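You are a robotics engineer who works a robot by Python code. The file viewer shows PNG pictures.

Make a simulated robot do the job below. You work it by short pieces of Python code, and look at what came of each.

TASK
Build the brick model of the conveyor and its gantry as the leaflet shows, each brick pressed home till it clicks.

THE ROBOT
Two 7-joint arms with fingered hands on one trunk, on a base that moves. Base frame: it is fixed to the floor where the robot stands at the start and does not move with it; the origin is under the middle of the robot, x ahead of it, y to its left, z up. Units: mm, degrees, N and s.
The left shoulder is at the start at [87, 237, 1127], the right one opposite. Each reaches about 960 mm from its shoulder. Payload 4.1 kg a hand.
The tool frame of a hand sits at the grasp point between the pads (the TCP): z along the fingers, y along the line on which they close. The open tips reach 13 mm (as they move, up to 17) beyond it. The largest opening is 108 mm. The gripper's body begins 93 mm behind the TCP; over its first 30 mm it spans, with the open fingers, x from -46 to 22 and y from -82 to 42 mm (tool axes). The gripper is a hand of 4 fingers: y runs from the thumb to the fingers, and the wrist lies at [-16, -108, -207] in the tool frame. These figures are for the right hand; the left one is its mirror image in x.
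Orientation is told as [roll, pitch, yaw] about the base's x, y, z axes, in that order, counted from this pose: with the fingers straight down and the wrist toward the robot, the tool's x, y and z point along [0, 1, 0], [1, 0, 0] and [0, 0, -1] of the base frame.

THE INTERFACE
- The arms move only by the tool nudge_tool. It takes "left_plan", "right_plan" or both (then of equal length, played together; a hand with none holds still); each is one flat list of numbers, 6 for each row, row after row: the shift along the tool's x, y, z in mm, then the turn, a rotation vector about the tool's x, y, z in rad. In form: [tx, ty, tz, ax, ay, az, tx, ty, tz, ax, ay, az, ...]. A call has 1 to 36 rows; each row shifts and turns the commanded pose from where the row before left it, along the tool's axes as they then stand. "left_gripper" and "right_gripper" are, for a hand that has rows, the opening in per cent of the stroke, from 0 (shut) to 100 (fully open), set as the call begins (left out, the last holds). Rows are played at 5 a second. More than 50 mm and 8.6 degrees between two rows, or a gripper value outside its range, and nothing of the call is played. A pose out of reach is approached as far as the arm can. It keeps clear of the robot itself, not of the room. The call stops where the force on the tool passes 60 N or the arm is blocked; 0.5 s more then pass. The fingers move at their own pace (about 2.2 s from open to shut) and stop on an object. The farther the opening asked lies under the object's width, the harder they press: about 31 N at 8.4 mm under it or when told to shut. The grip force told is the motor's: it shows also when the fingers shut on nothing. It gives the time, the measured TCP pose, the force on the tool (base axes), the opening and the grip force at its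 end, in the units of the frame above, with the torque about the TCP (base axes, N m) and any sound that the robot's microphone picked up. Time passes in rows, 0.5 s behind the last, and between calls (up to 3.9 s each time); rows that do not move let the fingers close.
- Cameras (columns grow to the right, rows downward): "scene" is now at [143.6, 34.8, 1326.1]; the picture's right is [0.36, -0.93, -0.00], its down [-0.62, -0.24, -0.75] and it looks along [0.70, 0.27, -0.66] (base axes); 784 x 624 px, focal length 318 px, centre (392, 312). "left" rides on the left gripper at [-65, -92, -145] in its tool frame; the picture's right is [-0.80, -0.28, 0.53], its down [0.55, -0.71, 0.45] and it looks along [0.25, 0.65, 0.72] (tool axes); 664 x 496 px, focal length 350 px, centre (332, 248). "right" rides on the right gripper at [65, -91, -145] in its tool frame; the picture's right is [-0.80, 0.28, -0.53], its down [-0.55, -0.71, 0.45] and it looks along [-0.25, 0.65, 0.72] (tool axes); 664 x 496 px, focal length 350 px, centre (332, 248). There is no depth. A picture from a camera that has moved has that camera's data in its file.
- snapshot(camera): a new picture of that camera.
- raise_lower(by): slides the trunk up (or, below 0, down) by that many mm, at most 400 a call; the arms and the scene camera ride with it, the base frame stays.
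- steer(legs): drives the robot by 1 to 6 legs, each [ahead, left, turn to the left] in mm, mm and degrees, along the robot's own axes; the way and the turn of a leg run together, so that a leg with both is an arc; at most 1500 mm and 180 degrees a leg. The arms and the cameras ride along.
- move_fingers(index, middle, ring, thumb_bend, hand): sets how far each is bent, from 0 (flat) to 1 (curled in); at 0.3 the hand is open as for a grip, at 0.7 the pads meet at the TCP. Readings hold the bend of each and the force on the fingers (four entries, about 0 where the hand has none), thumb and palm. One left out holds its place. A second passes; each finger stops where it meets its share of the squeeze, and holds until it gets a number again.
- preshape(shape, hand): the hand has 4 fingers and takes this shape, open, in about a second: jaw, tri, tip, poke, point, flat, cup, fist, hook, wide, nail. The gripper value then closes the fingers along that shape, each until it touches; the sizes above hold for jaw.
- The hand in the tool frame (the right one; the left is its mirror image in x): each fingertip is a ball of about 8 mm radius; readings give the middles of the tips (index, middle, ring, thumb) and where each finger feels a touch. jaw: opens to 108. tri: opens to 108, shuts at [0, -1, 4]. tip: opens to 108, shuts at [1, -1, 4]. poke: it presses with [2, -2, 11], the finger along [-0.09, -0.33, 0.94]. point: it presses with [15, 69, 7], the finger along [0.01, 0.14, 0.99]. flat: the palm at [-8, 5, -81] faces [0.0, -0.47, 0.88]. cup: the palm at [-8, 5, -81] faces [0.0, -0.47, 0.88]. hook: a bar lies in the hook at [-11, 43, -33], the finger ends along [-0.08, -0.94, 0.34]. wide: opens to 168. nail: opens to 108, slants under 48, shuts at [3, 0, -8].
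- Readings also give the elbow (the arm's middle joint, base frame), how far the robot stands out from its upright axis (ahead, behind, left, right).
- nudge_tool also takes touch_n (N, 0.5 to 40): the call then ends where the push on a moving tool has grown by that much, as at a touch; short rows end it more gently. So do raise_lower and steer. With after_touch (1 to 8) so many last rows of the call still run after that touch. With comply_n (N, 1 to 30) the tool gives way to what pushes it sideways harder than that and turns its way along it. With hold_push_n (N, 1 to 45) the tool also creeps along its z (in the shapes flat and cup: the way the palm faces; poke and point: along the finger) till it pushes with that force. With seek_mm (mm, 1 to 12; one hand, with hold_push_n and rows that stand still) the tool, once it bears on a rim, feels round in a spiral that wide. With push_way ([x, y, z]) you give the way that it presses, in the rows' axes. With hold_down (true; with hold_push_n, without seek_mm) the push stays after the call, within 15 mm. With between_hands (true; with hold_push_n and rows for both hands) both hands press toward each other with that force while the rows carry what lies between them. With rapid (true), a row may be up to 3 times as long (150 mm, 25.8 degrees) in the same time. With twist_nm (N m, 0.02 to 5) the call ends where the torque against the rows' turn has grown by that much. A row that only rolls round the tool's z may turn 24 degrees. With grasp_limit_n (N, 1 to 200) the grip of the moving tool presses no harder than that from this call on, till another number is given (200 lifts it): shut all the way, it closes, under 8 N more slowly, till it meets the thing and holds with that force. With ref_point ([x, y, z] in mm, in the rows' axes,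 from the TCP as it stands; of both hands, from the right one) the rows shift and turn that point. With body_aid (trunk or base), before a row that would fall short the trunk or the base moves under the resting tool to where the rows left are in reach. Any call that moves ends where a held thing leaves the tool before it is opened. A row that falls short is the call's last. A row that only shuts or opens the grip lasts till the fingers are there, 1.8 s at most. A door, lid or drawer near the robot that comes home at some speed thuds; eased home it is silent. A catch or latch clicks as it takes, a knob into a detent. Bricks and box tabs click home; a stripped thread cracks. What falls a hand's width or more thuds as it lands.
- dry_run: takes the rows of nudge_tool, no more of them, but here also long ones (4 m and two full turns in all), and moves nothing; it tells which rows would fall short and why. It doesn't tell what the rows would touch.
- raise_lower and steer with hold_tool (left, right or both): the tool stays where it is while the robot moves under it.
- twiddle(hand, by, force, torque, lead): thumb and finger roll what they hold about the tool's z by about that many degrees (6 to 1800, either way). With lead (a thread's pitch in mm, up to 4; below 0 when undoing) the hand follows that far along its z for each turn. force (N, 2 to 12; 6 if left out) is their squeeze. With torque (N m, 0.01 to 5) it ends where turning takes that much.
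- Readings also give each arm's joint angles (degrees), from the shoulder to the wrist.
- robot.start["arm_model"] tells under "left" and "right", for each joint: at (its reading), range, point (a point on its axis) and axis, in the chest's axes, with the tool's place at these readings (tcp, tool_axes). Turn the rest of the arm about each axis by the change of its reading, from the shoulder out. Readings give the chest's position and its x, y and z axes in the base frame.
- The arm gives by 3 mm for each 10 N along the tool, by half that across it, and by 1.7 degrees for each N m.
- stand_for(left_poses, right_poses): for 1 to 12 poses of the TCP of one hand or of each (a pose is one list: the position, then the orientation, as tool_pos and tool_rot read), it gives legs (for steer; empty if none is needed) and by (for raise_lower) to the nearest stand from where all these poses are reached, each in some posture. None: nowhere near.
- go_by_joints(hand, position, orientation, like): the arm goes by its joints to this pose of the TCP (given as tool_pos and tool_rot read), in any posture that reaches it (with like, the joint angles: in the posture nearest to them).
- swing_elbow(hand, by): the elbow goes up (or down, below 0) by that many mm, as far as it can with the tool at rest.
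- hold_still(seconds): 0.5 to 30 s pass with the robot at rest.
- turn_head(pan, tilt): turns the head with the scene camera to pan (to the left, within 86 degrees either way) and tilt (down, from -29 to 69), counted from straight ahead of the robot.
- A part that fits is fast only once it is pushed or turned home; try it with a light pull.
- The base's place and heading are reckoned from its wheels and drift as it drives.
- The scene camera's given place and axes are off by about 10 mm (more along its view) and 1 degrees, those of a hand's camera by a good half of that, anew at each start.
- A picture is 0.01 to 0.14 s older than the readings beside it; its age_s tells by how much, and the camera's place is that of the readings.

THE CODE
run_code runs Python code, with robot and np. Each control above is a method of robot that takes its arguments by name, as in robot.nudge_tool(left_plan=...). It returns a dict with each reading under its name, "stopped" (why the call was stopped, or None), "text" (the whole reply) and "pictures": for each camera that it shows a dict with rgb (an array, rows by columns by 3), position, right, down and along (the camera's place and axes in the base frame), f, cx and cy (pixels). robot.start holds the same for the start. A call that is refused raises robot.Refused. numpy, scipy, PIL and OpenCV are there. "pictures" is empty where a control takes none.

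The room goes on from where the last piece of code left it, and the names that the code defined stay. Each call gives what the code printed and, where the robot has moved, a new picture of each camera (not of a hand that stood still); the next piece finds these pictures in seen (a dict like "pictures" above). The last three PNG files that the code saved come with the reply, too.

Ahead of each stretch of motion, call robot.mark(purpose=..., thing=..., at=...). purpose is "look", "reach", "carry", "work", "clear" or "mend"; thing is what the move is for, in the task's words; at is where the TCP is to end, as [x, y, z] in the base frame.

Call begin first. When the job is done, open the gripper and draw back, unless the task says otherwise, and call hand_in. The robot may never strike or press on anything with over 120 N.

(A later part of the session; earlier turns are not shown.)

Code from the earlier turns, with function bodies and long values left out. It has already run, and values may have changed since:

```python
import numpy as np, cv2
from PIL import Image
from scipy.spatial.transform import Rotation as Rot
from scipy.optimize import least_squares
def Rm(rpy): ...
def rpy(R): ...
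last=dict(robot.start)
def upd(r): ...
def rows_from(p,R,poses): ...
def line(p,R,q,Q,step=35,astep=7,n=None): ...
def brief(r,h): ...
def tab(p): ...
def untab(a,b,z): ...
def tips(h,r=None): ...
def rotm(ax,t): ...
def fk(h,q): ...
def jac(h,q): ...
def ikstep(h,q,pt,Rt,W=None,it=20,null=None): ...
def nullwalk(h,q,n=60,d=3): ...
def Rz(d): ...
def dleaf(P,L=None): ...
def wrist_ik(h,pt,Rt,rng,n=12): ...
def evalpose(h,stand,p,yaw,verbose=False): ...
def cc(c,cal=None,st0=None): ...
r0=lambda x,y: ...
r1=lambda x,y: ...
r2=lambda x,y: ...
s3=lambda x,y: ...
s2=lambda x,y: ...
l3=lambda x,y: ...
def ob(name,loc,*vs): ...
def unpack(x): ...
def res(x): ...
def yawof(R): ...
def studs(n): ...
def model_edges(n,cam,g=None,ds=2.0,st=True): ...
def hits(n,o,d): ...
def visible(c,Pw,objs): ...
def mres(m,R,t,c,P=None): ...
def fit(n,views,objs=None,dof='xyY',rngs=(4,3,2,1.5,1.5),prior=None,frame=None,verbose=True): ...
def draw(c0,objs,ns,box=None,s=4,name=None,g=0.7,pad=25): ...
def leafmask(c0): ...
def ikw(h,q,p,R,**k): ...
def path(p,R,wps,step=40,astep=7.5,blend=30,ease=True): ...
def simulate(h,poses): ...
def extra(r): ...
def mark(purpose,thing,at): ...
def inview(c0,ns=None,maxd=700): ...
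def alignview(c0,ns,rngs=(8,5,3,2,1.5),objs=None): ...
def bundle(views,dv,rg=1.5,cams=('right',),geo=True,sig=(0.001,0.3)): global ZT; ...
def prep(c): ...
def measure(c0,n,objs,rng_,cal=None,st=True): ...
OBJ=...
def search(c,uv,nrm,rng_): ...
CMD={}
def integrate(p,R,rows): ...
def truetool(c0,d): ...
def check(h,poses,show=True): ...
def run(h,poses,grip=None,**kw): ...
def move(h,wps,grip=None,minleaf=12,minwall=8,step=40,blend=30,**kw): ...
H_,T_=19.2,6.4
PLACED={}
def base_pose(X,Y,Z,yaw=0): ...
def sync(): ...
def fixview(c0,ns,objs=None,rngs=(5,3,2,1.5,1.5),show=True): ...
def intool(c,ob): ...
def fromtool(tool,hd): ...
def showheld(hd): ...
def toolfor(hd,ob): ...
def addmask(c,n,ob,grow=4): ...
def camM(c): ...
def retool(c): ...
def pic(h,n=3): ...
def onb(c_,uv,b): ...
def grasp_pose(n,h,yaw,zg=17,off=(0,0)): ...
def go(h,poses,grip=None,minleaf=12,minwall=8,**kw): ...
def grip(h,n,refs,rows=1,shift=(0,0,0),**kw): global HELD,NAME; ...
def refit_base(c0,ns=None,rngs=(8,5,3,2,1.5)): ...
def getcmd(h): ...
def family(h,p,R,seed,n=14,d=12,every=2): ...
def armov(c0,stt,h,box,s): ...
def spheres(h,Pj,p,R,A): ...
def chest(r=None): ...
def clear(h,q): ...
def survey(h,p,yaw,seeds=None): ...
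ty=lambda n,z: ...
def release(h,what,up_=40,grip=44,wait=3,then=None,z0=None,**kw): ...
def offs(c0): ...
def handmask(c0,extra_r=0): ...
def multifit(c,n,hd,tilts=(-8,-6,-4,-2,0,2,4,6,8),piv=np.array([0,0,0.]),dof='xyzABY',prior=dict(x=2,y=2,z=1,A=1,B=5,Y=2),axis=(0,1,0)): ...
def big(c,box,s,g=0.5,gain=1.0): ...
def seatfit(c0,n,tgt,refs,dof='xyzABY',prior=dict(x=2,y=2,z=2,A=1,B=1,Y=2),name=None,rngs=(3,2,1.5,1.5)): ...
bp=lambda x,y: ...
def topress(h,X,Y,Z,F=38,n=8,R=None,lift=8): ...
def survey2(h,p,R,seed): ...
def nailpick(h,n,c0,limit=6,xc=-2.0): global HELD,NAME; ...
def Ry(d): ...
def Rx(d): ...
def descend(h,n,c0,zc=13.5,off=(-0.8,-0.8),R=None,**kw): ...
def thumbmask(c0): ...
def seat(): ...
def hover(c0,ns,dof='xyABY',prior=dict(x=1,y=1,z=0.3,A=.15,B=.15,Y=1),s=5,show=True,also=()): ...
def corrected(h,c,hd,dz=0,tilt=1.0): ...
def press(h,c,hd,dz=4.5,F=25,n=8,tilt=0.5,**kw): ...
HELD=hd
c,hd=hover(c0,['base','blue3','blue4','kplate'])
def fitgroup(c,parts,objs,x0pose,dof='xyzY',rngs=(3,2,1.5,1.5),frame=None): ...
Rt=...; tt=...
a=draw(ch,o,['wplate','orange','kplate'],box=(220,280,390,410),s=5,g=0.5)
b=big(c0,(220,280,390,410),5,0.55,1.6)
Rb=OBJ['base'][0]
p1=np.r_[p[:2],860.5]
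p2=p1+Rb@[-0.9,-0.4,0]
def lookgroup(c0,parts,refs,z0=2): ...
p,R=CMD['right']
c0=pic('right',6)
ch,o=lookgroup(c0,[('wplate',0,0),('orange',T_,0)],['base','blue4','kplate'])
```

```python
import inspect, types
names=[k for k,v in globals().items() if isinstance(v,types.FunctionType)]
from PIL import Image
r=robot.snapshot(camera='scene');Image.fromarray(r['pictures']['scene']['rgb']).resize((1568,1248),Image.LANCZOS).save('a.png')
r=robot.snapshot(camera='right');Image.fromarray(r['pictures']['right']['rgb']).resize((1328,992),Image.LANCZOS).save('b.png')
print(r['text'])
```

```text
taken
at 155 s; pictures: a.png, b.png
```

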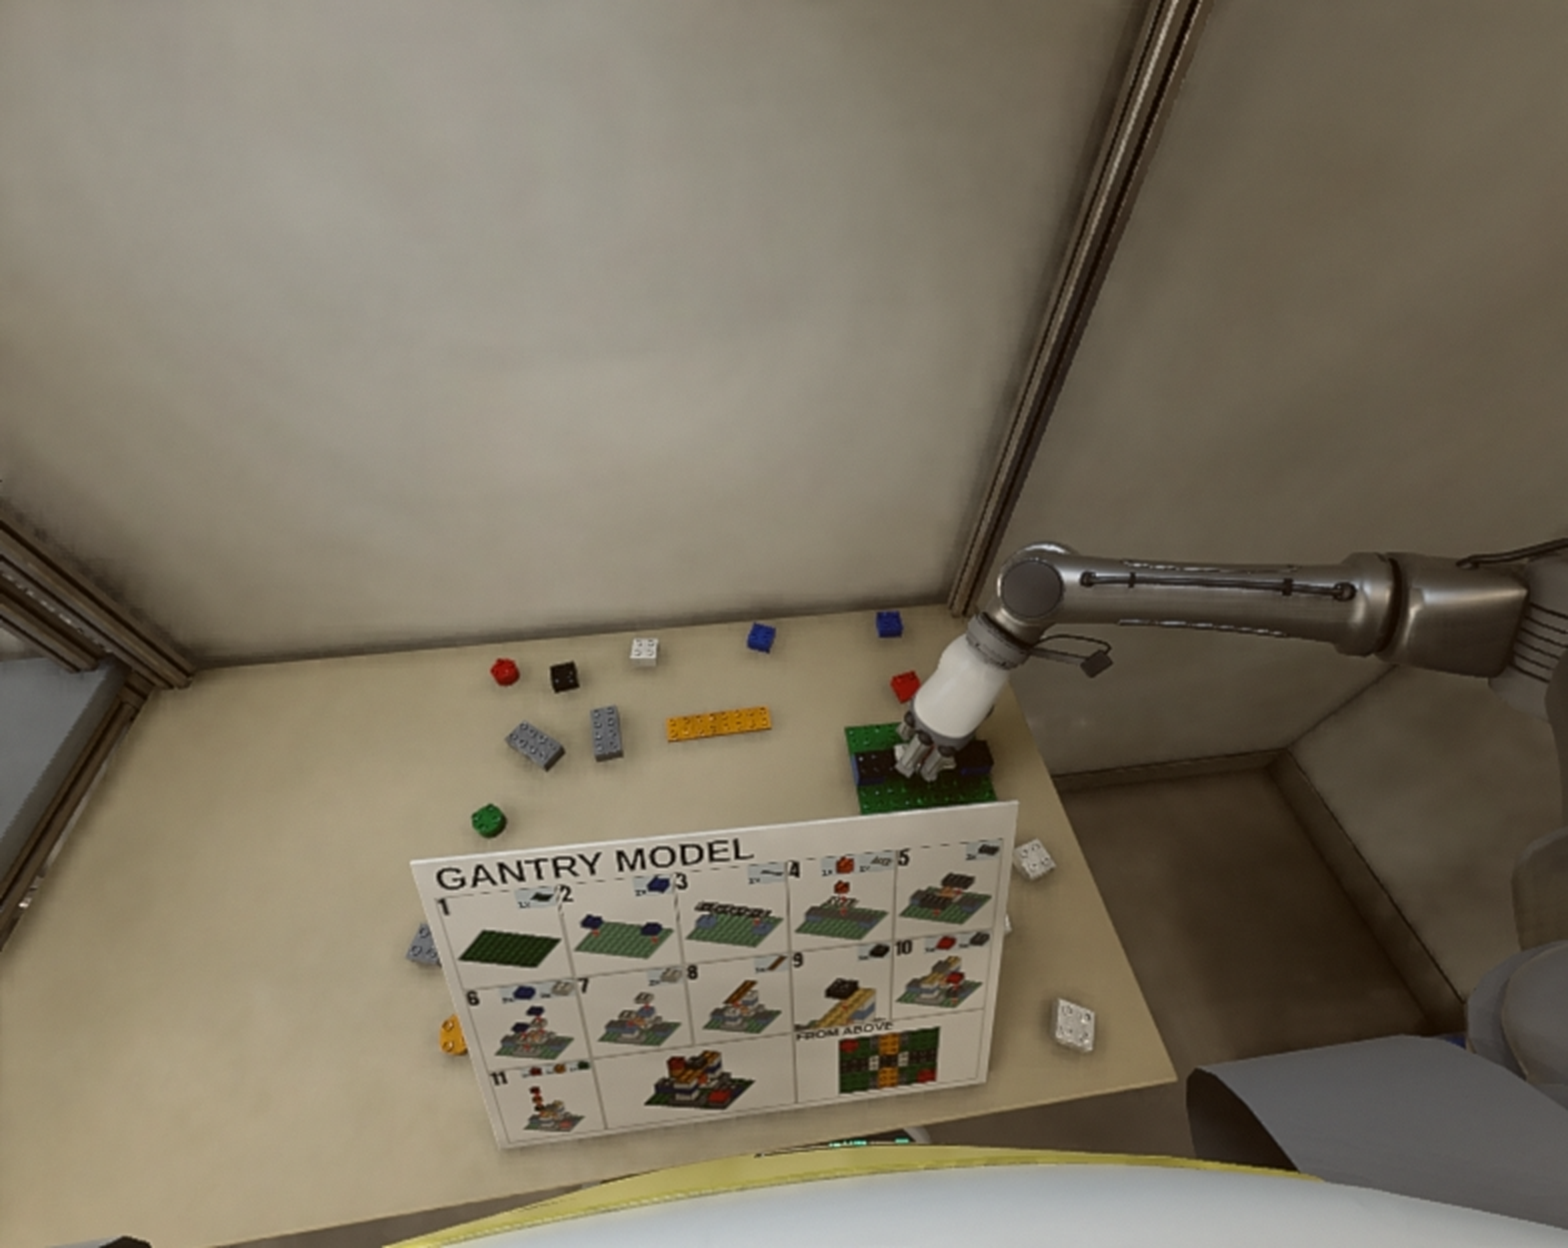

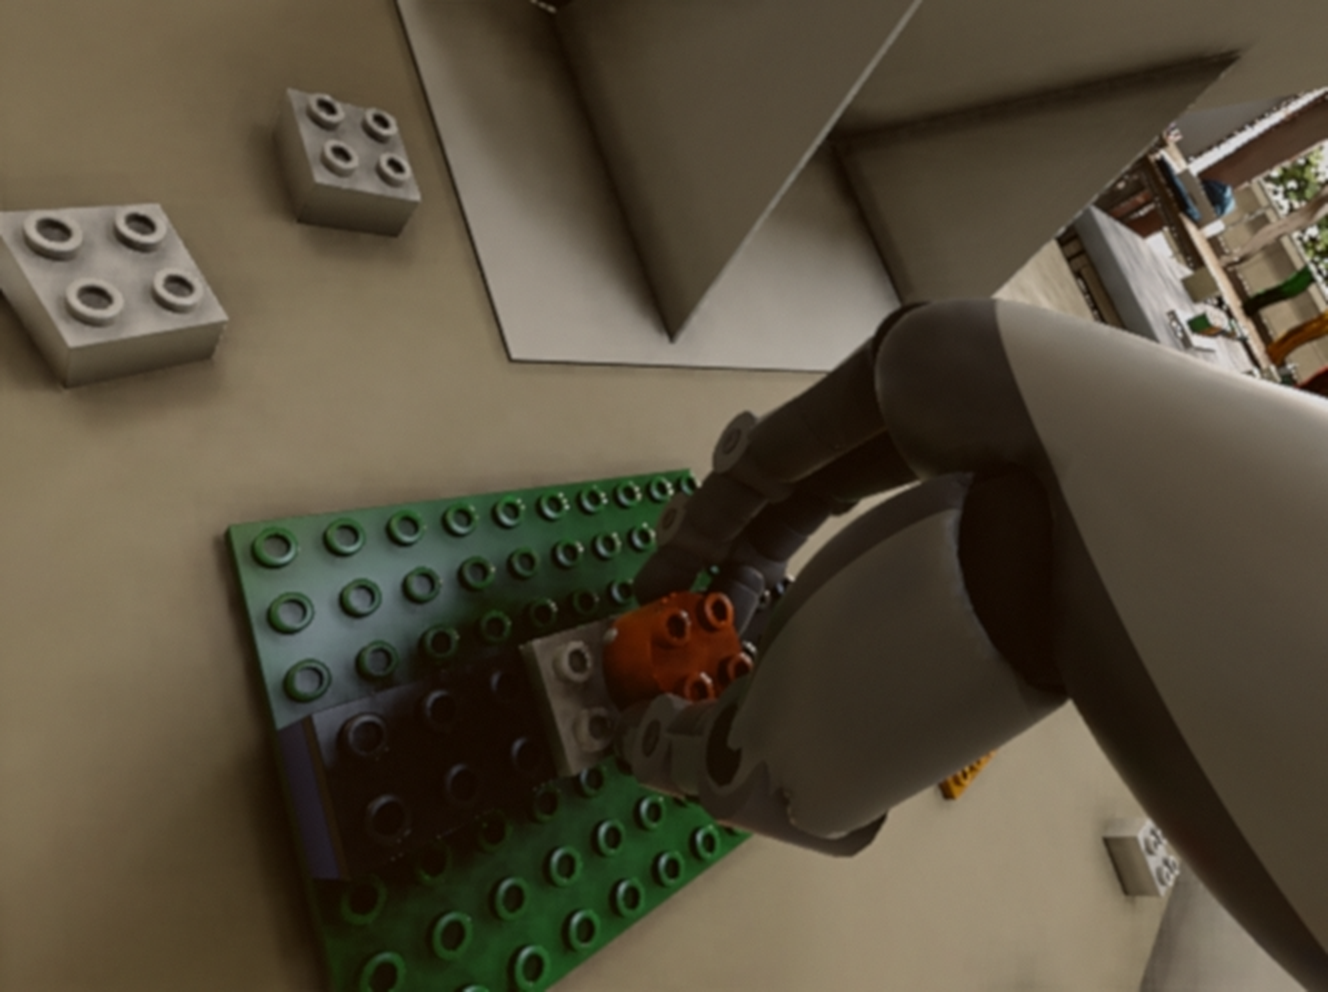

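```python
print({k:v for k,v in last.items() if k.startswith('right') })
for n in OBJ:print(n,OBJ[n][1].round(1),round(yawof(OBJ[n][0]),1))
```

```text
{'right_tool_pos': [696.5, 0.6, 850.7], 'right_tool_rot': [-8.6, 0.3, 121.0], 'right_wrist_force': [-3.1, -3.9, 41.5], 'right_ft_torque': [-0.12, -0.06, -0.11], 'right_grip_width': 21.3, 'right_finger_force': 31.2, 'right_shape': 'tri', 'right_bend': [0.66, 0.65, 1.0, 0.59], 'right_finger forces': [19.6, 19.0, 0.0, 0.1, 42.0, 0.0], 'right_fingertips': [[10.5, 14.2, 2.9], [-8.8, 16.4, 2.1], [-27.5, -4.9, -70.9], [-0.7, -23.0, 3.2]], 'right_joint angles': [47.3, 64.3, -73.3, 112.7, 105.7, -56.9, -92.1], 'right_elbow': [490.2, -275.6, 1216.2], "right joints allow a turn about the tool's z of": [220.0, -180.0], 'right_mean force': [-1.96, -3.22, 32.17], 'right_touch': [[7.8, 10.7, 4.3], [-6.6, 13.5, 1.7], None, [-1.7, -19.6, 3.7]]}
base [699.4  -0.1 801.8] -11.6
black [950.  385.8 801.8] 0.6
blue1 [906.9 -54.  801.8] -13.9
blue2 [936.9 123.3 801.8] -34.6
green [781.7 484.1 801.8] 19.4
grey22 [667.5 539.5 801.8] -24.5
greyA [853.4 345.4 801.8] -3.7
greyB [861.9 428.4 801.8] -50.2
red [979.6 454.8 801.8] -22.4
slope [804.4 -33.5 801.8] 0.4
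whiteA [418.5 -20.8 801.8] -38.0
whiteB [525.1   6.8 801.8] -10.6
whiteC [562.1 -67.  801.8] 4.7
whiteD [958.3 279.5 801.8] -17.2
yellow [582.5 511.5 801.8] 0.0
yplate [828.8 211.9 801.8] -9.2
blue3 [712.3  62.6 808.1] -11.6
blue4 [686.5 -62.8 808.1] -11.6
kplate [699.4  -0.1 827.3] -11.6
orange [701.2   1.6 840.9] -12.7
at 155 s; pictures: none, as the robot has not moved
```

```python
h='right'
PLACED['wplate']=(0,0,H_+T_,0); PLACED['orange']=(0,0,H_+2*T_,0); sync(); NAME=None
CMD[h]=getcmd(h);print(CMD[h][0],rpy(CMD[h][1]))
for n,yaws in (('greyA',(-3.7,176.3)),('greyB',(39.8,-140.2))):
    for y in yaws:
        p,R=grasp_pose(n,h,y);print(n,y);survey(h,p,y)
p,R=grasp_pose('greyB',h,39.8)
p0,R0=CMD[h];q=np.r_[p0[:2],856]
poses=path(q,R0,[(q+[0,0,60],R0),(p+[0,0,70],R)],step=40)
o=simulate(h,poses)
for x,pp in zip(o,poses):print(pp[0].round(),rpy(pp[1]).round(),x[0],np.round(x[1:4]),x[5].round(),x[6].round())
p,R=grasp_pose('greyA',h,-3.7)
poses=path(q,R0,[(q+[0,0,60],R0),(p+[0,0,70],R)],step=40)
o=simulate(h,poses)
for x,pp in zip(o,poses):print(pp[0].round(),rpy(pp[1]).round(),x[0],np.round(x[1:4]),x[5].round(),x[6].round())
```

```text
[695.8  -0.1 835. ] [ -8.2  -0.2 121. ]
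greyA -3.7
    966:-43(6) 969:-54(7) 986:-57(5) 1022:-33(4) 1072:-7(4) 1133:49(4) 1197:62(10) 1257:68(11) 1305:73(11) | q [  75.    9. -113.   91.   29.  -67.  121.] wall 126
greyA 176.3
   no ik
greyB 39.8
    988:-50(6) 992:-64(5) 1017:-36(5) 1059:-20(4) 1111:28(4) 1165:77(4) 1214:97(9) 1252:106(19) 1279:106(19) 1297:106(19) | q [  83.    3. -122.   79.   23.  -29.  100.] wall 136
greyB -140.2
   no ik
[696.  -0. 875.] [ -8.  -0. 121.] True [121.  21. 152.] [ 485. -276. 1230.] [ 49.  66. -72. 114. 108. -58. -91.]
[698.   5. 906.] [ -8.  -0. 121.] True [120.  18. 151.] [ 485. -280. 1247.] [ 51.  67. -71. 117. 109. -60. -88.]
[708.  31. 914.] [ -8.  -1. 115.] True [119.  21. 152.] [ 495. -275. 1245.] [ 52.  66. -71. 119. 107. -56. -79.]
[721.  65. 912.] [ -7.  -1. 109.] True [118.  21. 153.] [ 512. -265. 1234.] [ 53.  63. -73. 120. 101. -51. -67.]
[734. 100. 910.] [ -6.  -1. 102.] True [106.  19. 154.] [ 529. -251. 1222.] [ 54.  59. -74. 121.  93. -47. -54.]
[748. 135. 907.] [-6. -1. 96.] True [ 95.  19. 156.] [ 545. -235. 1207.] [ 54.  55. -76. 121.  84. -44. -40.]
[761. 169. 905.] [-5. -2. 89.] True [ 85.  10. 159.] [ 561. -216. 1187.] [ 53.  50. -76. 120.  74. -44. -26.]
[775. 204. 903.] [-4. -2. 82.] True [ 71.   9. 162.] [ 573. -192. 1163.] [ 52.  45. -76. 119.  65. -45. -13.]
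[788. 239. 901.] [-4. -2. 76.] True [ 57.   9. 165.] [ 585. -163. 1138.] [ 51.  39. -74. 116.  56. -48.  -2.]
[801. 274. 899.] [-3. -1. 69.] True [ 43.   8. 169.] [ 595. -131. 1115.] [ 50.  33. -73. 113.  49. -52.   8.]
[815. 308. 896.] [-2. -1. 63.] True [ 38.   8. 163.] [ 603.  -94. 1095.] [ 49.  27. -72. 109.  42. -55.  16.]
[828. 343. 894.] [-2. -1. 56.] True [ 28.   4. 155.] [ 610.  -55. 1080.] [ 49.  20. -72. 105.  36. -59.  23.]
[842. 378. 892.] [-1. -1. 50.] True [ -0.   4. 147.] [ 616.  -13. 1069.] [ 49.  14. -71.  99.  31. -62.  30.]
[855. 412. 890.] [-0. -0. 43.] True [-16.   4. 139.] [ 620.   30. 1064.] [ 49.   7. -71.  92.  27. -64.  36.]
[862. 430. 889.] [ 0.  0. 40.] True [-17.   4. 136.] [ 622.   53. 1064.] [ 49.   4. -70.  89.  25. -65.  39.]
[696.  -0. 875.] [ -8.  -0. 121.] True [121.  21. 152.] [ 485. -277. 1231.] [ 49.  66. -72. 114. 108. -58. -91.]
[697.   3. 907.] [ -8.  -0. 121.] True [120.  18. 151.] [ 484. -281. 1248.] [ 51.  68. -71. 117. 110. -60. -89.]
[704.  18. 915.] [ -8.  -1. 114.] True [121.  18. 156.] [ 485. -281. 1249.] [ 51.  68. -71. 119. 108. -56. -80.]
[713.  38. 913.] [ -8.  -1. 107.] True [122.  21. 160.] [ 490. -277. 1244.] [ 51.  67. -72. 121. 103. -50. -70.]
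[722.  58. 911.] [ -7.  -1. 100.] True [116.  19. 165.] [ 495. -273. 1237.] [ 51.  65. -73. 122.  97. -46. -59.]
[731.  78. 910.] [-7. -2. 93.] True [ 94.  19. 171.] [ 501. -268. 1227.] [ 51.  63. -74. 124.  88. -42. -46.]
[741.  98. 908.] [-6. -2. 86.] True [ 77.  19. 177.] [ 506. -261. 1212.] [ 49.  61. -75. 125.  77. -40. -31.]
[750. 118. 907.] [-6. -2. 79.] True [ 66.  11. 183.] [ 508. -252. 1190.] [ 47.  58. -74. 125.  66. -40. -17.]
[759. 138. 905.] [-5. -2. 71.] True [ 49.  11. 190.] [ 510. -239. 1163.] [ 44.  54. -72. 125.  55. -43.  -4.]
[768. 158. 904.] [-5. -3. 64.] True [ 34.  10. 185.] [ 512. -221. 1135.] [ 41.  50. -69. 124.  46. -47.   6.]
[777. 177. 902.] [-4. -3. 57.] True [ 17.  10. 179.] [ 515. -200. 1107.] [ 39.  45. -68. 123.  39. -53.  16.]
[786. 197. 900.] [-3. -3. 50.] True [  4.   9. 174.] [ 520. -175. 1082.] [ 37.  40. -66. 122.  32. -58.  24.]
[795. 217. 899.] [-3. -2. 43.] True [ -4.   9. 168.] [ 525. -148. 1061.] [ 36.  35. -66. 120.  26. -63.  31.]
[804. 237. 897.] [-2. -2. 36.] True [ -6.   8. 161.] [ 531. -118. 1043.] [ 36.  30. -65. 117.  20. -68.  37.]
[813. 257. 896.] [-2. -2. 28.] True [ -2.   8. 154.] [ 537.  -86. 1028.] [ 35.  24. -65. 114.  15. -73.  43.]
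[822. 277. 894.] [-1. -2. 21.] True [ -0.   6. 147.] [ 544.  -53. 1018.] [ 35.  19. -65. 111.  11. -78.  49.]
[831. 297. 893.] [-1. -1. 14.] True [-14.   6. 141.] [ 550.  -20. 1011.] [ 35.  14. -65. 107.   7. -82.  55.]
[840. 317. 891.] [-0. -1.  7.] True [-25.   5. 134.] [ 555.   14. 1007.] [ 36.   9. -65. 102.   4. -86.  60.]
[850. 336. 890.] [-0. -0. -0.] True [-36.   5. 129.] [ 561.   48. 1008.] [ 37.   4. -64.  96.   1. -89.  66.]
[854. 346. 889.] [ 0.  0. -4.] True [-37.   5. 126.] [ 564.   66. 1009.] [ 37.   1. -64.  93.  -0. -90.  68.]
at 155 s; pictures: scene
```

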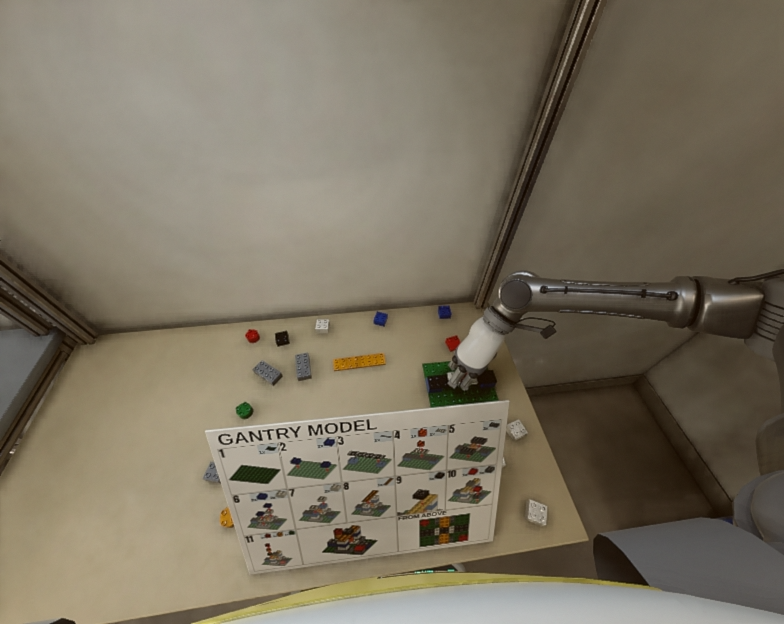

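```python
d=robot.dry_run(right_plan=rows_from(*CMD[h],poses));print(d['text'])
print(robot.start['arm_model']['right'])
print({k:v for k,v in last.items() if not k.startswith('right') and not k.startswith('left') and k not in('pictures','text')})
```

```text
every row is in reach
right fingertips at the last pose, as now bent (base frame): [[870.0, 355.0, 886.0], [870.0, 336.0, 887.0], [847.0, 320.0, 960.0], [831.0, 347.0, 886.0]]
{'at': [76.02, 62.46, -44.51, 120.34, -111.41, 97.06, -111.92], 'range': [[-66.0, 170.0], [-23.0, 147.0], [-147.0, 147.0], [2.0, 144.0], [-164.0, 164.0], [-115.0, 115.0], [-172.0, 172.0]], 'point': [[66.2, -166.4, 0.4], [87.2, -235.1, 16.2], [165.7, -318.8, 21.9], [369.3, -494.0, 47.8], [421.5, -406.4, 89.7], [422.8, -175.4, 125.5], [456.2, -175.4, 81.7]], 'axis': [[-0.001, -0.9555, 0.2949], [-0.2385, -0.2862, -0.928], [0.6828, -0.729, 0.0493], [-0.3253, -0.2428, 0.9139], [0.2198, 0.9206, 0.3228], [-0.7376, 0.3734, -0.5626], [0.6066, 0.0004, -0.795]], 'slides': [False, False, False, False, False, False, False], 'tcp': [532.3, -159.2, -80.8], 'tool_axes': [[-0.0002, 1.0, 0.0003], [1.0, 0.0002, 0.006], [0.006, 0.0003, -1.0]]}
{'stopped': None, 'clock': 154.9, 'trunk travel left (down, up)': [-816.0, 124.0], 'robot x, y, heading': [296.8, 308.9, -10.9], 'stands out': [573.0, 289.0, 665.0, 611.0], 'chest position': [297.3, 314.7, 1308.9], 'chest axes': [[0.9818, -0.1901, 0.0008], [0.1901, 0.9818, -0.0017], [-0.0005, 0.0018, 1.0]], 'head pan, tilt': [-7.9, 52.1], 'arm_model': {'left': {'at': [52.58, 94.91, -31.11, 129.96, -100.01, 75.67, -125.46], 'range': [[-66.0, 170.0], [-23.0, 147.0], [-147.0, 147.0], [2.0, 144.0], [-164.0, 164.0], [-115.0, 115.0], [-172.0, 172.0]], 'point': [[66.2, 164.9, 0.6], [83.4, 236.0, 8.9], [102.8, 347.6, 28.0], [176.9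, 601.2, 83.0], [262.7, 537.0, 108.8], [354.5, 322.0, 108.8], [387.9, 322.0, 65.1]], 'axis': [[0.001, -0.9551, -0.2961], [0.6051, -0.2352, 0.7606], [-0.1683, -0.9716, -0.1665], [0.3536, 0.0982, -0.9302], [-0.5972, 0.7891, -0.1437], [0.6476, 0.5801, 0.4942], [-0.6064, -0.0004, 0.7952]], 'slides': [False, False, False, False, False, False, False], 'tcp': [464.0, 305.9, -97.5], 'tool_axes': [[-0.0002, 1.0, 0.0004], [1.0, 0.0002, 0.0057], [0.0057, 0.0004, -1.0]]}, 'right': {'at': [76.02, 62.46, -44.51, 120.34, -111.41, 97.06, -111.92], 'range': [[-66.0, 170.0], [-23.0, 147.0], [-147.0, 147.0], [2.0, 144.0], [-164.0, 164.0], [-115.0, 115.0], [-172.0, 172.0]], 'point': [[66.2, -166.4, 0.4], [87.2, -235.1, 16.2], [165.7, -318.8, 21.9], [369.3, -494.0, 47.8], [421.5, -406.4, 89.7], [422.8, -175.4, 125.5], [456.2, -175.4, 81.7]], 'axis': [[-0.001, -0.9555, 0.2949], [-0.2385, -0.2862, -0.928], [0.6828, -0.729, 0.0493], [-0.3253, -0.2428, 0.9139], [0.2198, 0.9206, 0.3228], [-0.7376, 0.3734, -0.5626], [0.6066, 0.0004, -0.795]], 'slides': [False, False, False, False, False, False, False], 'tcp': [532.3, -159.2, -80.8], 'tool_axes': [[-0.0002, 1.0, 0.0003], [1.0, 0.0002, 0.006], [0.006, 0.0003, -1.0]]}}, 'the right tool went since the first touch': [-0.3, -0.4, 0.0], 'heard': 'click', 'stopped in row 5 (right hand)': 'it sank and bears again, or is held from two sides; the commanded pose is now the measured one', 'stopped in row 12 (right hand)': 'the held thing left the tool; the commanded pose is now the measured one', 'stopped in row 6 (right hand)': 'the held thing left the tool; the commanded pose is now the measured one'}
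at 155 s; pictures: scene
```

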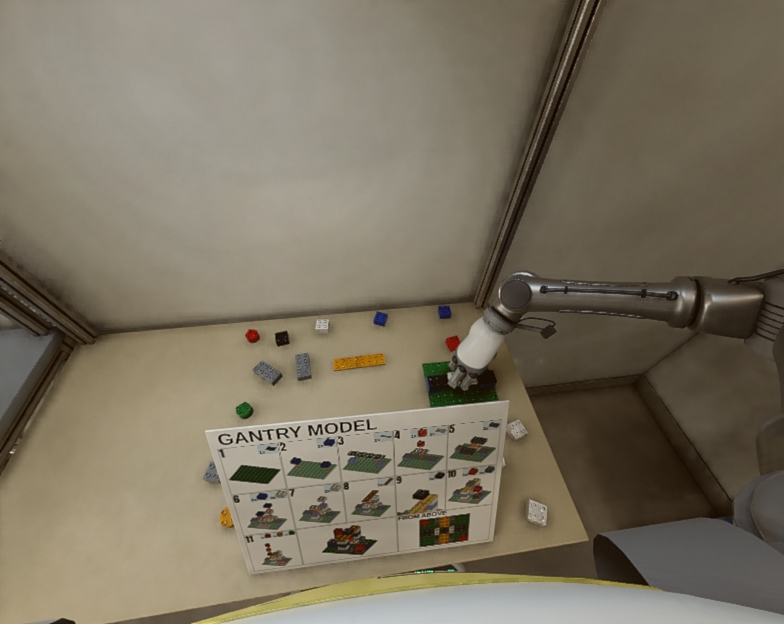

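```python
def simq(h,q,p0,R0_,poses):
    out=[]
    for p,R in poses:
        for pp,RR in line(p0,R0_,p,R,n=2):q,ok=ikw(h,q,pp,RR)
        p0,R0_=p,R;out.append((ok,)+clear(h,q)+(q,))
    return out
def withelbow(h,q,z):
    F=[(qq,clear(h,qq)[4][2]) for qq in nullwalk(h,q,n=30,d=4)]
    return min(F,key=lambda x:abs(x[1]-z))
p0,R0=CMD[h];q0=np.r_[p0[:2],916]
qs,ok=ikw(h,last['right_joint angles'],q0,R0)
for ez in (1250,1300,1350,1400):
    qq,z=withelbow(h,qs,ez);print('start elbow',z.round(),qq.round())
    for n,y in (('greyB',39.8),('greyA',-3.7)):
        p,R=grasp_pose(n,h,y)
        for nm,wps in (('direct',[(p+[0,0,70],R),(p,R)]),('late',[(p+[-20,-60,90],Rm([0,0,90])),(p+[0,0,60],R),(p,R)])):
            poses=path(q0,R0,wps);o=simq(h,qq,q0,R0,poses)
            print('   ',n,nm,all(x[0] for x in o),'minleaf %.0f'%min(x[1] for x in o),'wall %.0f'%min(x[3] for x in o),'end elbow',o[-1][5].round(),o[-1][6].round(),len(poses))
```

```text
start elbow 1246.0 [ 49.  68. -68. 118. 110. -62. -88.]
    greyB direct True minleaf -33 wall 136 end elbow [ 597.   67. 1038.] [ 44.   1. -72.  79.  21. -57.  37.] 15
    greyB late True minleaf -25 wall 99 end elbow [ 612.   58. 1053.] [ 48.   3. -77.  79.  23. -55.  42.] 20
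    greyA direct True minleaf -49 wall 126 end elbow [542.  70. 993.] [ 33.   0. -66.  84.  -4. -80.  70.] 20
    greyA late True minleaf -34 wall 94 end elbow [ 566.   51. 1011.] [ 38.   4. -72.  85.   1. -81.  77.] 23
start elbow 1302.0 [ 64.  70. -87. 118. 117. -52. -93.]
    greyB direct True minleaf -11 wall 136 end elbow [ 627.   51. 1070.] [ 51.   5. -82.  80.  24. -52.  47.] 15
    greyB late True minleaf 21 wall 99 end elbow [ 652.   46. 1103.] [ 58.   6. -90.  80.  26. -48.  56.] 20
    greyA direct True minleaf -35 wall 126 end elbow [ 575.   45. 1018.] [ 40.   5. -74.  85.   3. -81.  79.] 20
    greyA late True minleaf -23 wall 94 end elbow [ 612.   27. 1055.] [ 48.   8. -84.  87.  10. -79.  90.] 23
start elbow 1351.0 [  79.   68. -105.  116.  127.  -43. -101.]
    greyB direct False minleaf 78 wall 117 end elbow [ 677.  252. 1331.] [ 107.  -18. -145.   75.  163.   16.    1.] 15
    greyB late False minleaf 88 wall 101 end elbow [ 678.  251. 1329.] [ 107.  -17. -143.   72.  161.   12.    1.] 20
    greyA direct False minleaf 54 wall 67 end elbow [ 716.  140. 1355.] [ 103.    0. -145.   87.  162.   18.   23.] 20
    greyA late False minleaf 97 wall 62 end elbow [ 709.  172. 1354.] [ 105.   -4. -144.   79.  160.    6.   30.] 23
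start elbow 1402.0 [  93.   61. -124.  113.  146.  -35. -116.]
    greyB direct False minleaf 77 wall 122 end elbow [ 670.  265. 1332.] [ 109.  -20. -146.   74.  162.   14.    4.] 15
    greyB late False minleaf 77 wall 106 end elbow [ 664.  275. 1335.] [ 110.  -21. -146.   74.  163.   13.    5.] 20
    greyA direct False minleaf 54 wall 69 end elbow [ 717.  138. 1351.] [ 103.    1. -144.   86.  163.   18.   20.] 20
    greyA late False minleaf 94 wall 73 end elbow [ 700.  197. 1365.] [ 108.   -8. -146.   81.  163.    7.   32.] 23
at 155 s; pictures: none, as the robot has not moved
```

```python
def jsim(h,qa,qb,n=12,show=True):
    cp,cR=chest();out=[]
    for t in np.linspace(0,1,n+1):
        q=np.array(qa,float)*(1-t)+np.array(qb,float)*t;p,R,_,_=fk(h,q);c_=clear(h,q);out.append((cR@p+cp,cR@R,c_))
        if show:print('  ',(cR@p+cp).round(),rpy(cR@R).round(),'leaf %.0f (%d) wall %.0f'%c_[:3],'elbow',c_[4].round())
    print('  joint path: leaf %.0f wall %.0f zmin %.0f'%(min(o[2][0] for o in out),min(o[2][2] for o in out),min(o[0][2] for o in out)))
    return out
def posture(h,p,R,seed,ez):
    q,ok=ikw(h,seed,p,R,it=80);assert ok
    return withelbow(h,q,ez)[0]
for n,y,seed in (('greyB',39.8,[83,3,-122,79,23,-29,100]),('greyA',-3.7,[75,9,-113,91,29,-67,121])):
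    p,R=grasp_pose(n,h,y)
    for ez in (1230,):
        qb=posture(h,p+[0,0,70],R,seed,ez);print(n,qb.round());jsim(h,qs,qb)
        o=simq(h,qb,p+[0,0,70],R,path(p+[0,0,70],R,[(p,R)]));print('down',[round(x[1]) for x in o],o[-1][5].round(),o[-1][6].round())
        # the way back by rows
        qg=o[-1][6];Rp=Rm([0,0,78.35]);pp=base_pose(48,0,17+11)[1]
        poses=path(p,R,[(p+[0,0,65],R),(pp+[0,0,50],Rp),(pp,Rp)]);o=simq(h,qg,p,R,poses)
        print('back',all(x[0] for x in o),[round(x[1]) for x in o],o[-1][5].round(),o[-1][6].round())
```

```text
greyB [  80.   10. -105.   90.   33.  -42.   79.]
   [696.  -0. 916.] [ -8.  -0. 121.] leaf 115 (18) wall 152 elbow [ 481. -284. 1254.]
   [719.  15. 901.] [ -3.   3. 113.] leaf 133 (21) wall 135 elbow [ 509. -268. 1242.]
   [741.  35. 889.] [  0.   7. 106.] leaf 143 (21) wall 121 elbow [ 537. -249. 1232.]
   [763.  59. 880.] [ 2. 10. 98.] leaf 137 (10) wall 110 elbow [ 564. -228. 1225.]
   [785.  87. 873.] [ 3. 13. 90.] leaf 132 (10) wall 102 elbow [ 589. -205. 1219.]
   [805. 119. 869.] [ 2. 16. 82.] leaf 127 (9) wall 98 elbow [ 613. -179. 1216.]
   [823. 155. 866.] [ 1. 17. 74.] leaf 126 (9) wall 98 elbow [ 635. -151. 1214.]
   [839. 194. 866.] [-1. 16. 66.] leaf 124 (8) wall 102 elbow [ 655. -121. 1215.]
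   [852. 237. 868.] [-3. 15. 59.] leaf 124 (9) wall 105 elbow [ 672.  -90. 1216.]
   [862. 283. 871.] [-4. 12. 53.] leaf 119 (10) wall 104 elbow [ 686.  -57. 1219.]
   [867. 330. 876.] [-3.  8. 48.] leaf 110 (11) wall 109 elbow [ 697.  -23. 1223.]
   [867. 380. 882.] [-2.  4. 43.] leaf 97 (12) wall 120 elbow [ 706.   11. 1228.]
   [862. 430. 889.] [ 0. -0. 40.] leaf 84 (12) wall 136 elbow [ 711.   46. 1234.]
  joint path: leaf 84 wall 98 zmin 866
down [86, 87, 85] [ 693.   59. 1179.] [  72.    7. -108.   81.   27.  -38.   78.]
back True [87, 86, 87, 89, 89, 90, 90, 91, 92, 94, 96, 100, 116, 140, 153, 160] [ 576. -234. 1317.] [  78.   59. -134.  100.   13.   17.   41.]
greyA [  79.   13. -107.  100.   33.  -73.  118.]
   [696.  -0. 916.] [ -8.  -0. 121.] leaf 115 (18) wall 152 elbow [ 481. -284. 1254.]
   [704.  11. 902.] [  1.   4. 113.] leaf 126 (21) wall 139 elbow [ 508. -269. 1243.]
   [713.  24. 891.] [  7.   9. 105.] leaf 126 (21) wall 128 elbow [ 535. -251. 1234.]
   [724.  41. 883.] [12. 16. 96.] leaf 123 (19) wall 121 elbow [ 561. -231. 1226.]
   [736.  62. 877.] [13. 23. 86.] leaf 119 (19) wall 117 elbow [ 585. -209. 1221.]
   [750.  86. 872.] [11. 29. 75.] leaf 118 (19) wall 117 elbow [ 609. -184. 1218.]
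   [764. 114. 869.] [ 6. 33. 61.] leaf 114 (9) wall 120 elbow [ 630. -158. 1217.]
   [780. 145. 867.] [-1. 33. 47.] leaf 111 (10) wall 128 elbow [ 650. -130. 1217.]
   [796. 180. 866.] [-7. 30. 33.] leaf 102 (12) wall 129 elbow [ 667. -100. 1218.]
   [812. 217. 867.] [-10.  24.  21.] leaf 89 (12) wall 124 elbow [ 682.  -70. 1221.]
   [829. 257. 870.] [-10.  17.  11.] leaf 74 (12) wall 122 elbow [ 694.  -38. 1225.]
   [843. 301. 878.] [-7.  8.  3.] leaf 58 (12) wall 124 elbow [ 703.   -5. 1230.]
   [854. 346. 889.] [ 0. -0. -4.] leaf 42 (12) wall 126 elbow [ 710.   28. 1235.]
  joint path: leaf 42 wall 117 zmin 866
down [46, 57, 61] [ 696.   42. 1188.] [  73.    9. -111.   91.   28.  -68.  119.]
back True [57, 45, 47, 52, 58, 65, 74, 77, 78, 82, 88, 108, 138, 153, 160] [ 554. -249. 1292.] [  71.   61. -123.   95.  -11.   21.   61.]
at 155 s; pictures: none, as the robot has not moved
```

```python
h='right'
r=release(h,'orange round brick',up_=60,grip=80,wait=3,z0=856)
def gojoints(h,p,R,seed,ez,minleaf=20,minwall=10,zmin=850):
    qb=posture(h,p,R,seed,ez);o=jsim(h,last[h+'_joint angles'],qb,n=20,show=False)
    if min(x[2][0] for x in o)<minleaf or min(x[2][2] for x in o)<minwall or min(x[0][2] for x in o)<zmin:raise Exception('not moved')
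    r=upd(robot.go_by_joints(hand=h,position=[float(x) for x in p],orientation=[float(x) for x in rpy(R)],like=[float(x) for x in qb]));brief(r,h);extra(r)
    CMD[h]=getcmd(h);print('   want q',qb.round(),'got',last[h+'_joint angles'],'clear',np.round(clear(h,last[h+'_joint angles'])[:3]),'elbow',last[h+'_elbow'],'cmd-p',(CMD[h][0]-p).round(1));return r
p,R=grasp_pose('greyB',h,39.8)
mark('reach','grey 2x4 brick',p)
r=gojoints(h,p+[0,0,62],R,[83,3,-122,79,23,-29,100],1235)
c0=pic(h,4)
print(inview(c0))
for n in inview(c0,maxd=400):
    if n not in PLACED and n!='base':fit(n,[c0],rngs=(8,6,4,3,2,1.5))
draw(c0,OBJ,inview(c0,maxd=400),box=(0,0,664,496),s=2,name='a.png')
print(offs(c0))
```

```text
rows 6 ik True leaf 115 (row 5, part 18) wall 152 end elbow [ 481. -284. 1255.] q [ 51.  69. -70. 118. 111. -60. -89.] | short: None
t 156.6 stop: None | right pos [695.9, -1.1, 915.6] rot [-8.2, -0.2, 121.2] F [-0.1, 0.1, -0.1] T [-0.02, 0.0, -0.02] w 84.5 gf 0.0
   real clear [113.  18. 154.] elbow [481.2, -291.1, 1251.8] q [50.6, 69.4, -69.3, 119.3, 109.8, -60.4, -87.9]
  joint path: leaf 87 wall 98 zmin 862
t 160.0 stop: None | right pos [862.0, 429.5, 880.6] rot [0.1, 0.4, 40.0] F [0.6, -0.3, -1.0] T [-0.05, -0.01, -0.01] w 86.5 gf 0.1
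   want q [  80.   10. -108.   90.   31.  -41.   82.] got [77.8, 10.4, -104.4, 90.5, 31.7, -43.5, 77.6] clear [ 82.  12. 137.] elbow [708.4, 41.1, 1220.9] cmd-p [0.  0.  0.2]
['black', 'green', 'greyA', 'greyB', 'red', 'whiteD']
green moved {'x': -0.48, 'y': 0.78, 'Y': 1.7} at [781.27, 484.83, 801.77] yaw 21.1 inl 0.76 n 161
greyA moved {'x': -0.18, 'y': 0.55, 'Y': -1.73} at [853.26, 345.94, 801.77] yaw -5.5 inl 0.63 n 44
greyB moved {'x': -0.46, 'y': 1.22, 'Y': -0.26} at [861.43, 429.62, 801.77] yaw -50.5 inl 0.71 n 329
red moved {'x': 1.4, 'y': 2.95, 'Y': -9.83} at [980.98, 457.73, 801.77] yaw -32.3 inl 0.73 n 79
whiteD moved {'x': 0.7, 'y': 0.22, 'Y': -0.68} at [959.01, 279.76, 801.77] yaw -17.8 inl 0.71 n 99
[-0.1 -0.4  0.6]
at 160 s; pictures: scene, right, a.png
```

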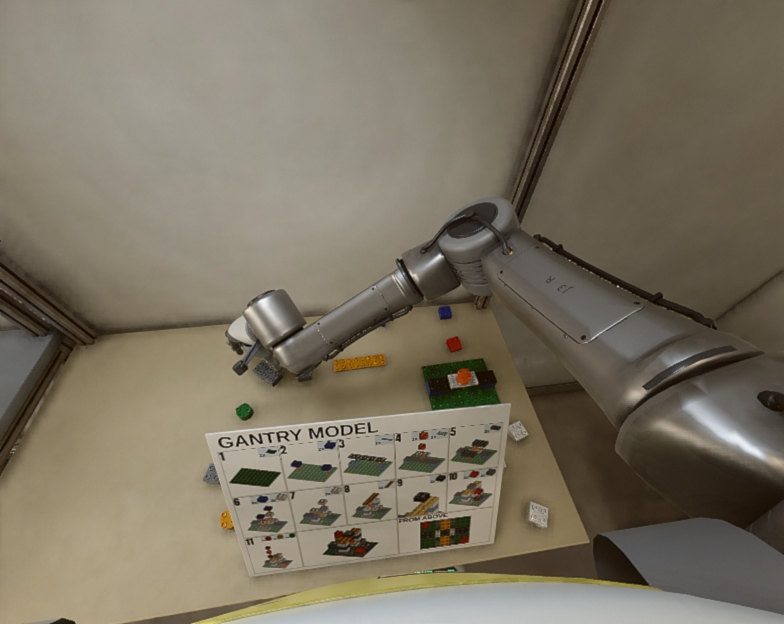

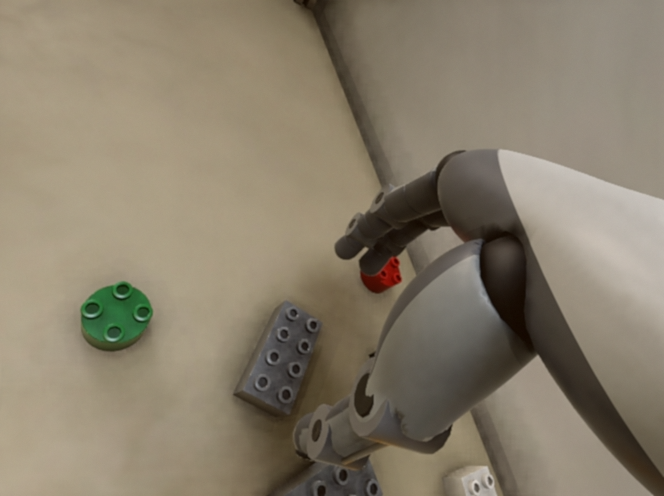

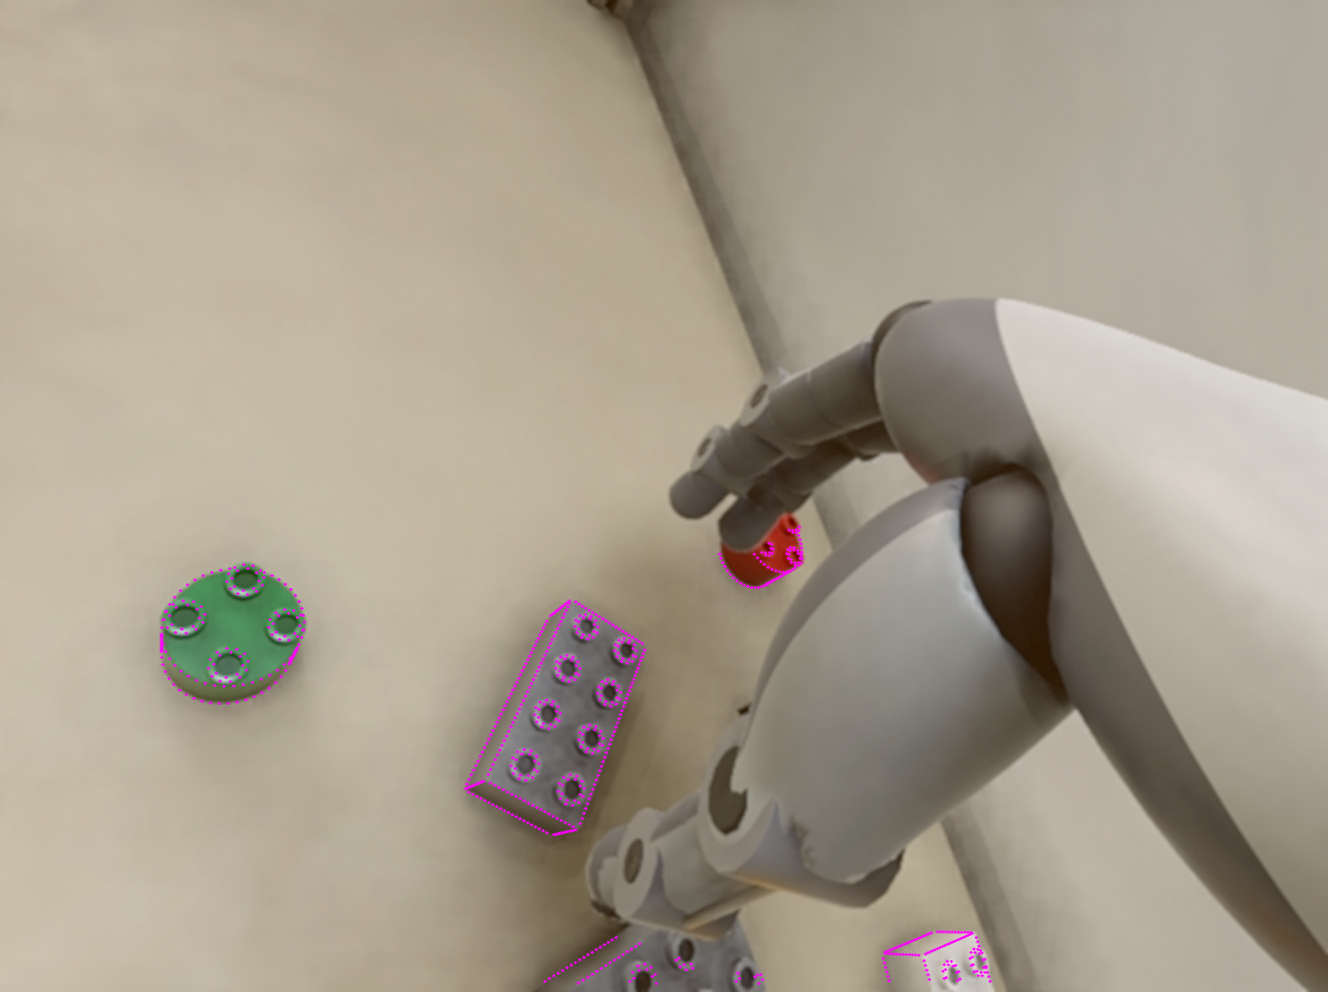

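```python
print(last['right_fingertips'],last['right_bend'],c0['tool'][0],c0['meas'][0],rpy(c0['tool'][1]))
```

```text
[[9.3, 50.6, 5.4], [-9.2, 50.3, 4.3], [-26.7, -8.8, -60.0], [-5.6, -51.1, 3.3]] [0.38, 0.38, 0.95, 0.38] [861.7 430.5 880.3] [862.  429.5 880.6] [ 0.   0.3 40. ]
at 160 s; pictures: none, as the robot has not moved
```

```python
R=Rm([0,0,yawof(OBJ['greyB'][0])+90-0.1])
R=R@Rot.from_matrix(c0['tool'][1].T@c0['cmd'][1]).as_matrix()
print(rpy(R))
r=descend(h,'greyB',c0,zc=13.0,off=(-1.8,-0.4),R=R)
c=grip(h,'greyB',None)
print(last['right_fingertips'],last['right_touch'],last['right_finger forces'])
```

```text
[-0.  -0.3 39.2]
rows 5 ik True leaf 84 (row 4, part 8) wall 136 end elbow [ 694.   55. 1171.] q [  71.    7. -106.   82.   26.  -40.   78.] | short: None
t 161.5 stop: None | right pos [862.1, 430.2, 818.9] rot [-0.2, -0.2, 39.4] F [0.2, -0.1, 0.1] T [-0.02, 0.01, 0.0] w 86.5 gf 0.0
   real clear [ 84.   9. 138.] elbow [694.9, 51.0, 1172.5] q [71.0, 7.0, -106.5, 82.0, 25.8, -40.1, 78.0]
t 163.0 stop: None | right pos [862.0, 430.3, 818.8] rot [-0.2, -0.2, 39.4] F [-0.4, -0.5, -0.2] T [-0.03, -0.01, 0.0] w 62.2 gf 21.5
   extra: {'left_mean force': [-0.05, 0.13, -0.04], 'right_mean force': [0.18, -0.26, -0.03], 'right_touch': [[8.7, 30.9, 5.0], None, None, [-3.9, -33.0, 3.6]]}
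greyB moved {'x': -0.82, 'y': 0.02, 'Y': 0.41} at [860.61, 429.64, 801.77] yaw -50.1 inl 0.64 n 231
held at [-1.3, -1.43, 15.59] turn z,y,x [179.67, 0.02, 0.15]
[[9.1, 36.9, 4.3], [-9.3, 38.3, 3.7], [-26.7, -8.8, -60.0], [-4.1, -40.9, 3.2]] [[8.7, 30.9, 5.0], None, None, [-3.9, -33.0, 3.6]] [0.5, 0.1, 0.0, 0.0, 0.6, 0.1]
at 163 s; pictures: scene, right, b.png
```

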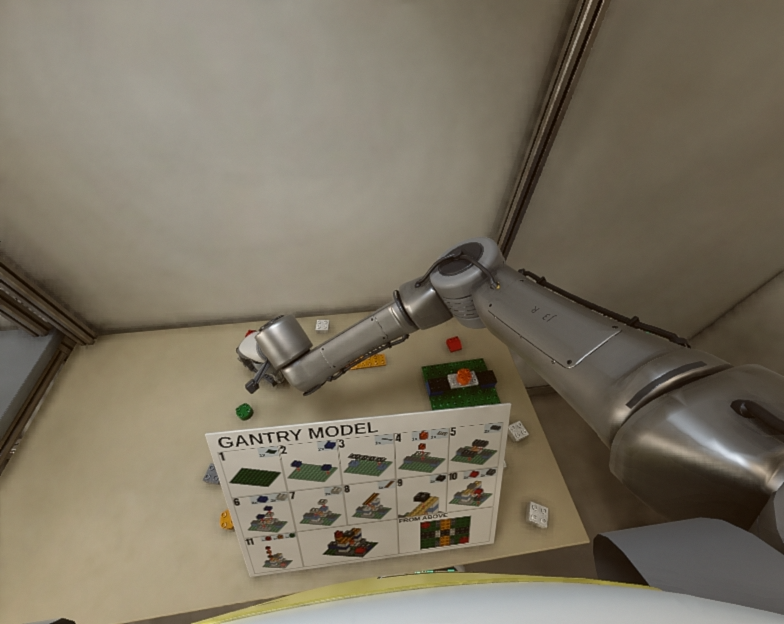

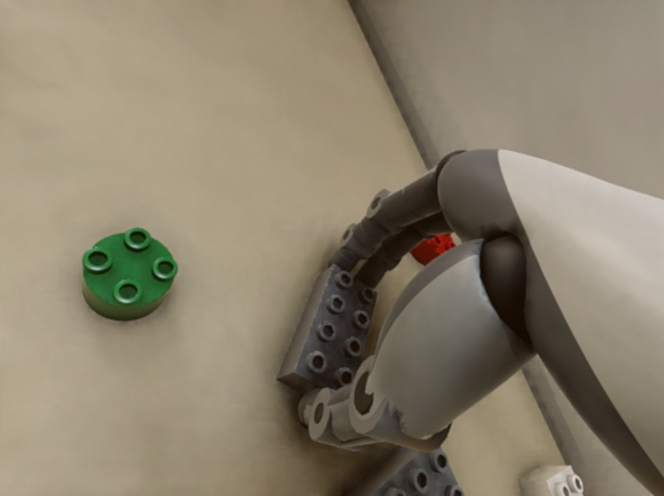

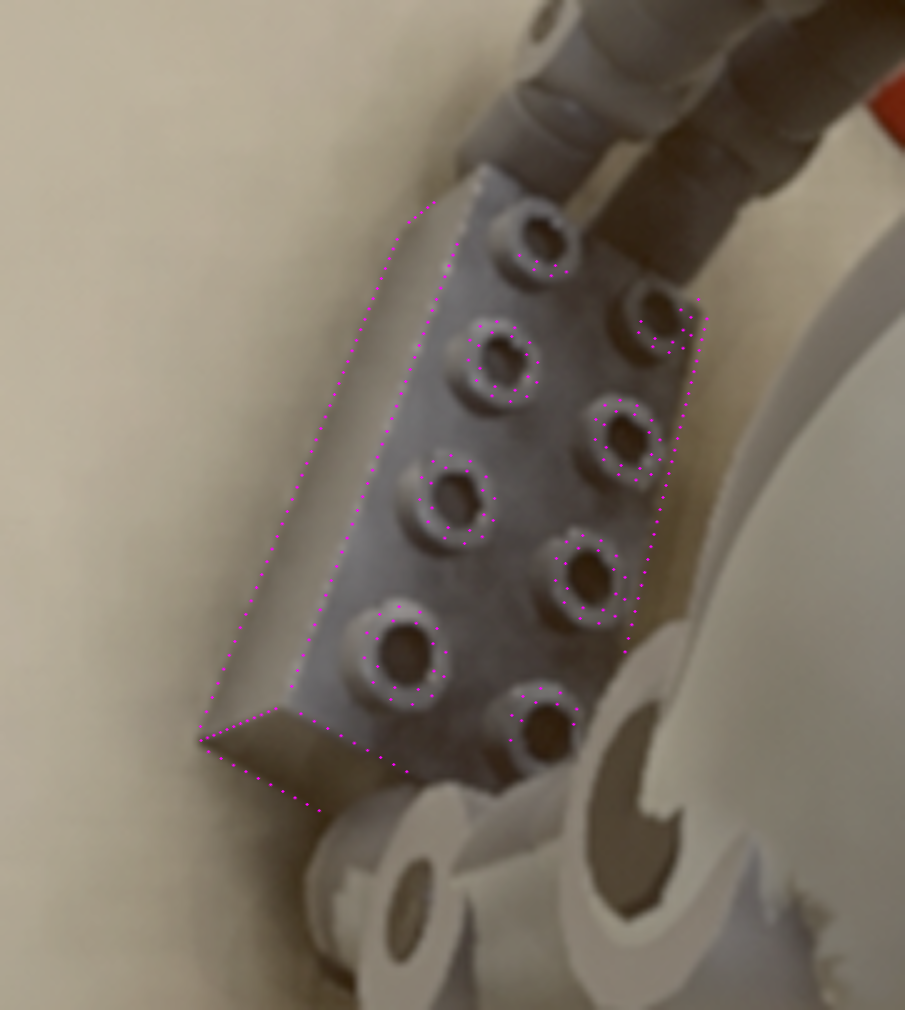

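```python
def carry(h,what,lift=65,above=50,hov=11,still=0,via=None,step=40,**kw):
    p0,R0_=CMD[h];pp,Rp=toolfor(HELD,seat());mark('carry',what,pp)
    zc=max(p0[2]+lift,pp[2]+above)
    wps=[(np.r_[p0[:2],p0[2]+lift],R0_)]+(via or [])+[(pp+[0,0,above],Rp),(pp+[0,0,hov],Rp)]
    print('target',pp.round(1),rpy(Rp).round(1))
    return go(h,[(p0,R0_)]*still+path(p0,R0_,wps,step=step,blend=25),**kw)
TGT=(48,0,0,0);REF='base'
r=carry(h,'grey 2x4 brick',still=2)
print(last['right_finger forces'],last['right_fingertips'])
c0=pic(h,6);refit_base(c0);c,hd=hover(c0,['base']+list(PLACED))
```

```text
target [745.4  -8.2 823.7] [-0.  -0.2 78. ]
rows 17 ik True leaf 82 (row 3, part 12) wall 137 end elbow [ 576. -237. 1314.] q [  77.   59. -133.  100.   13.   16.   41.] | short: None
t 166.9 stop: None | right pos [745.8, -8.8, 836.0] rot [0.2, -0.2, 78.1] F [0.5, -0.9, -0.6] T [-0.01, -0.03, -0.04] w 50.9 gf 30.9
   extra: {'right_touch': [[8.9, 32.4, 3.9], [-8.9, 31.8, 4.0], None, [-2.9, -32.6, 3.0]]}
   real clear [158.  19. 149.] elbow [576.1, -240.4, 1316.1] q [77.9, 59.4, -133.8, 101.5, 14.9, 15.7, 39.0]
[14.5, 15.1, 0.0, 0.0, 29.6, 0.0] [[8.4, 36.7, 4.1], [-8.9, 37.4, 4.2], [-27.7, -5.2, -70.8], [-4.4, -37.1, 2.6]]
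base moved [-0.62, 1.72, 0.0] turn 2.86 now [698.8   1.6 801.8] -8.79
view: tool by picture [745.69, -8.84, 834.79] [-0.06, -0.4, 77.92] - meas [0.12, 0.04, -0.06] - cmd [0.29, -0.67, 0.13]
greyB moved {'x': 0.51, 'y': 0.77, 'A': 0.58, 'B': 0.0, 'Y': 0.06} at [746.34, -9.64, 819.2] yaw -11.8 inl 0.60 n 279
held at [-0.78, -0.75, 15.59] turn z,y,x [179.73, 0.02, 0.73]
piece - seat (model axes): [0.74, -3.85, 11.12] turn [-0.32, -0.03, -3.03]
at 167 s; pictures: scene, right, a.png
```

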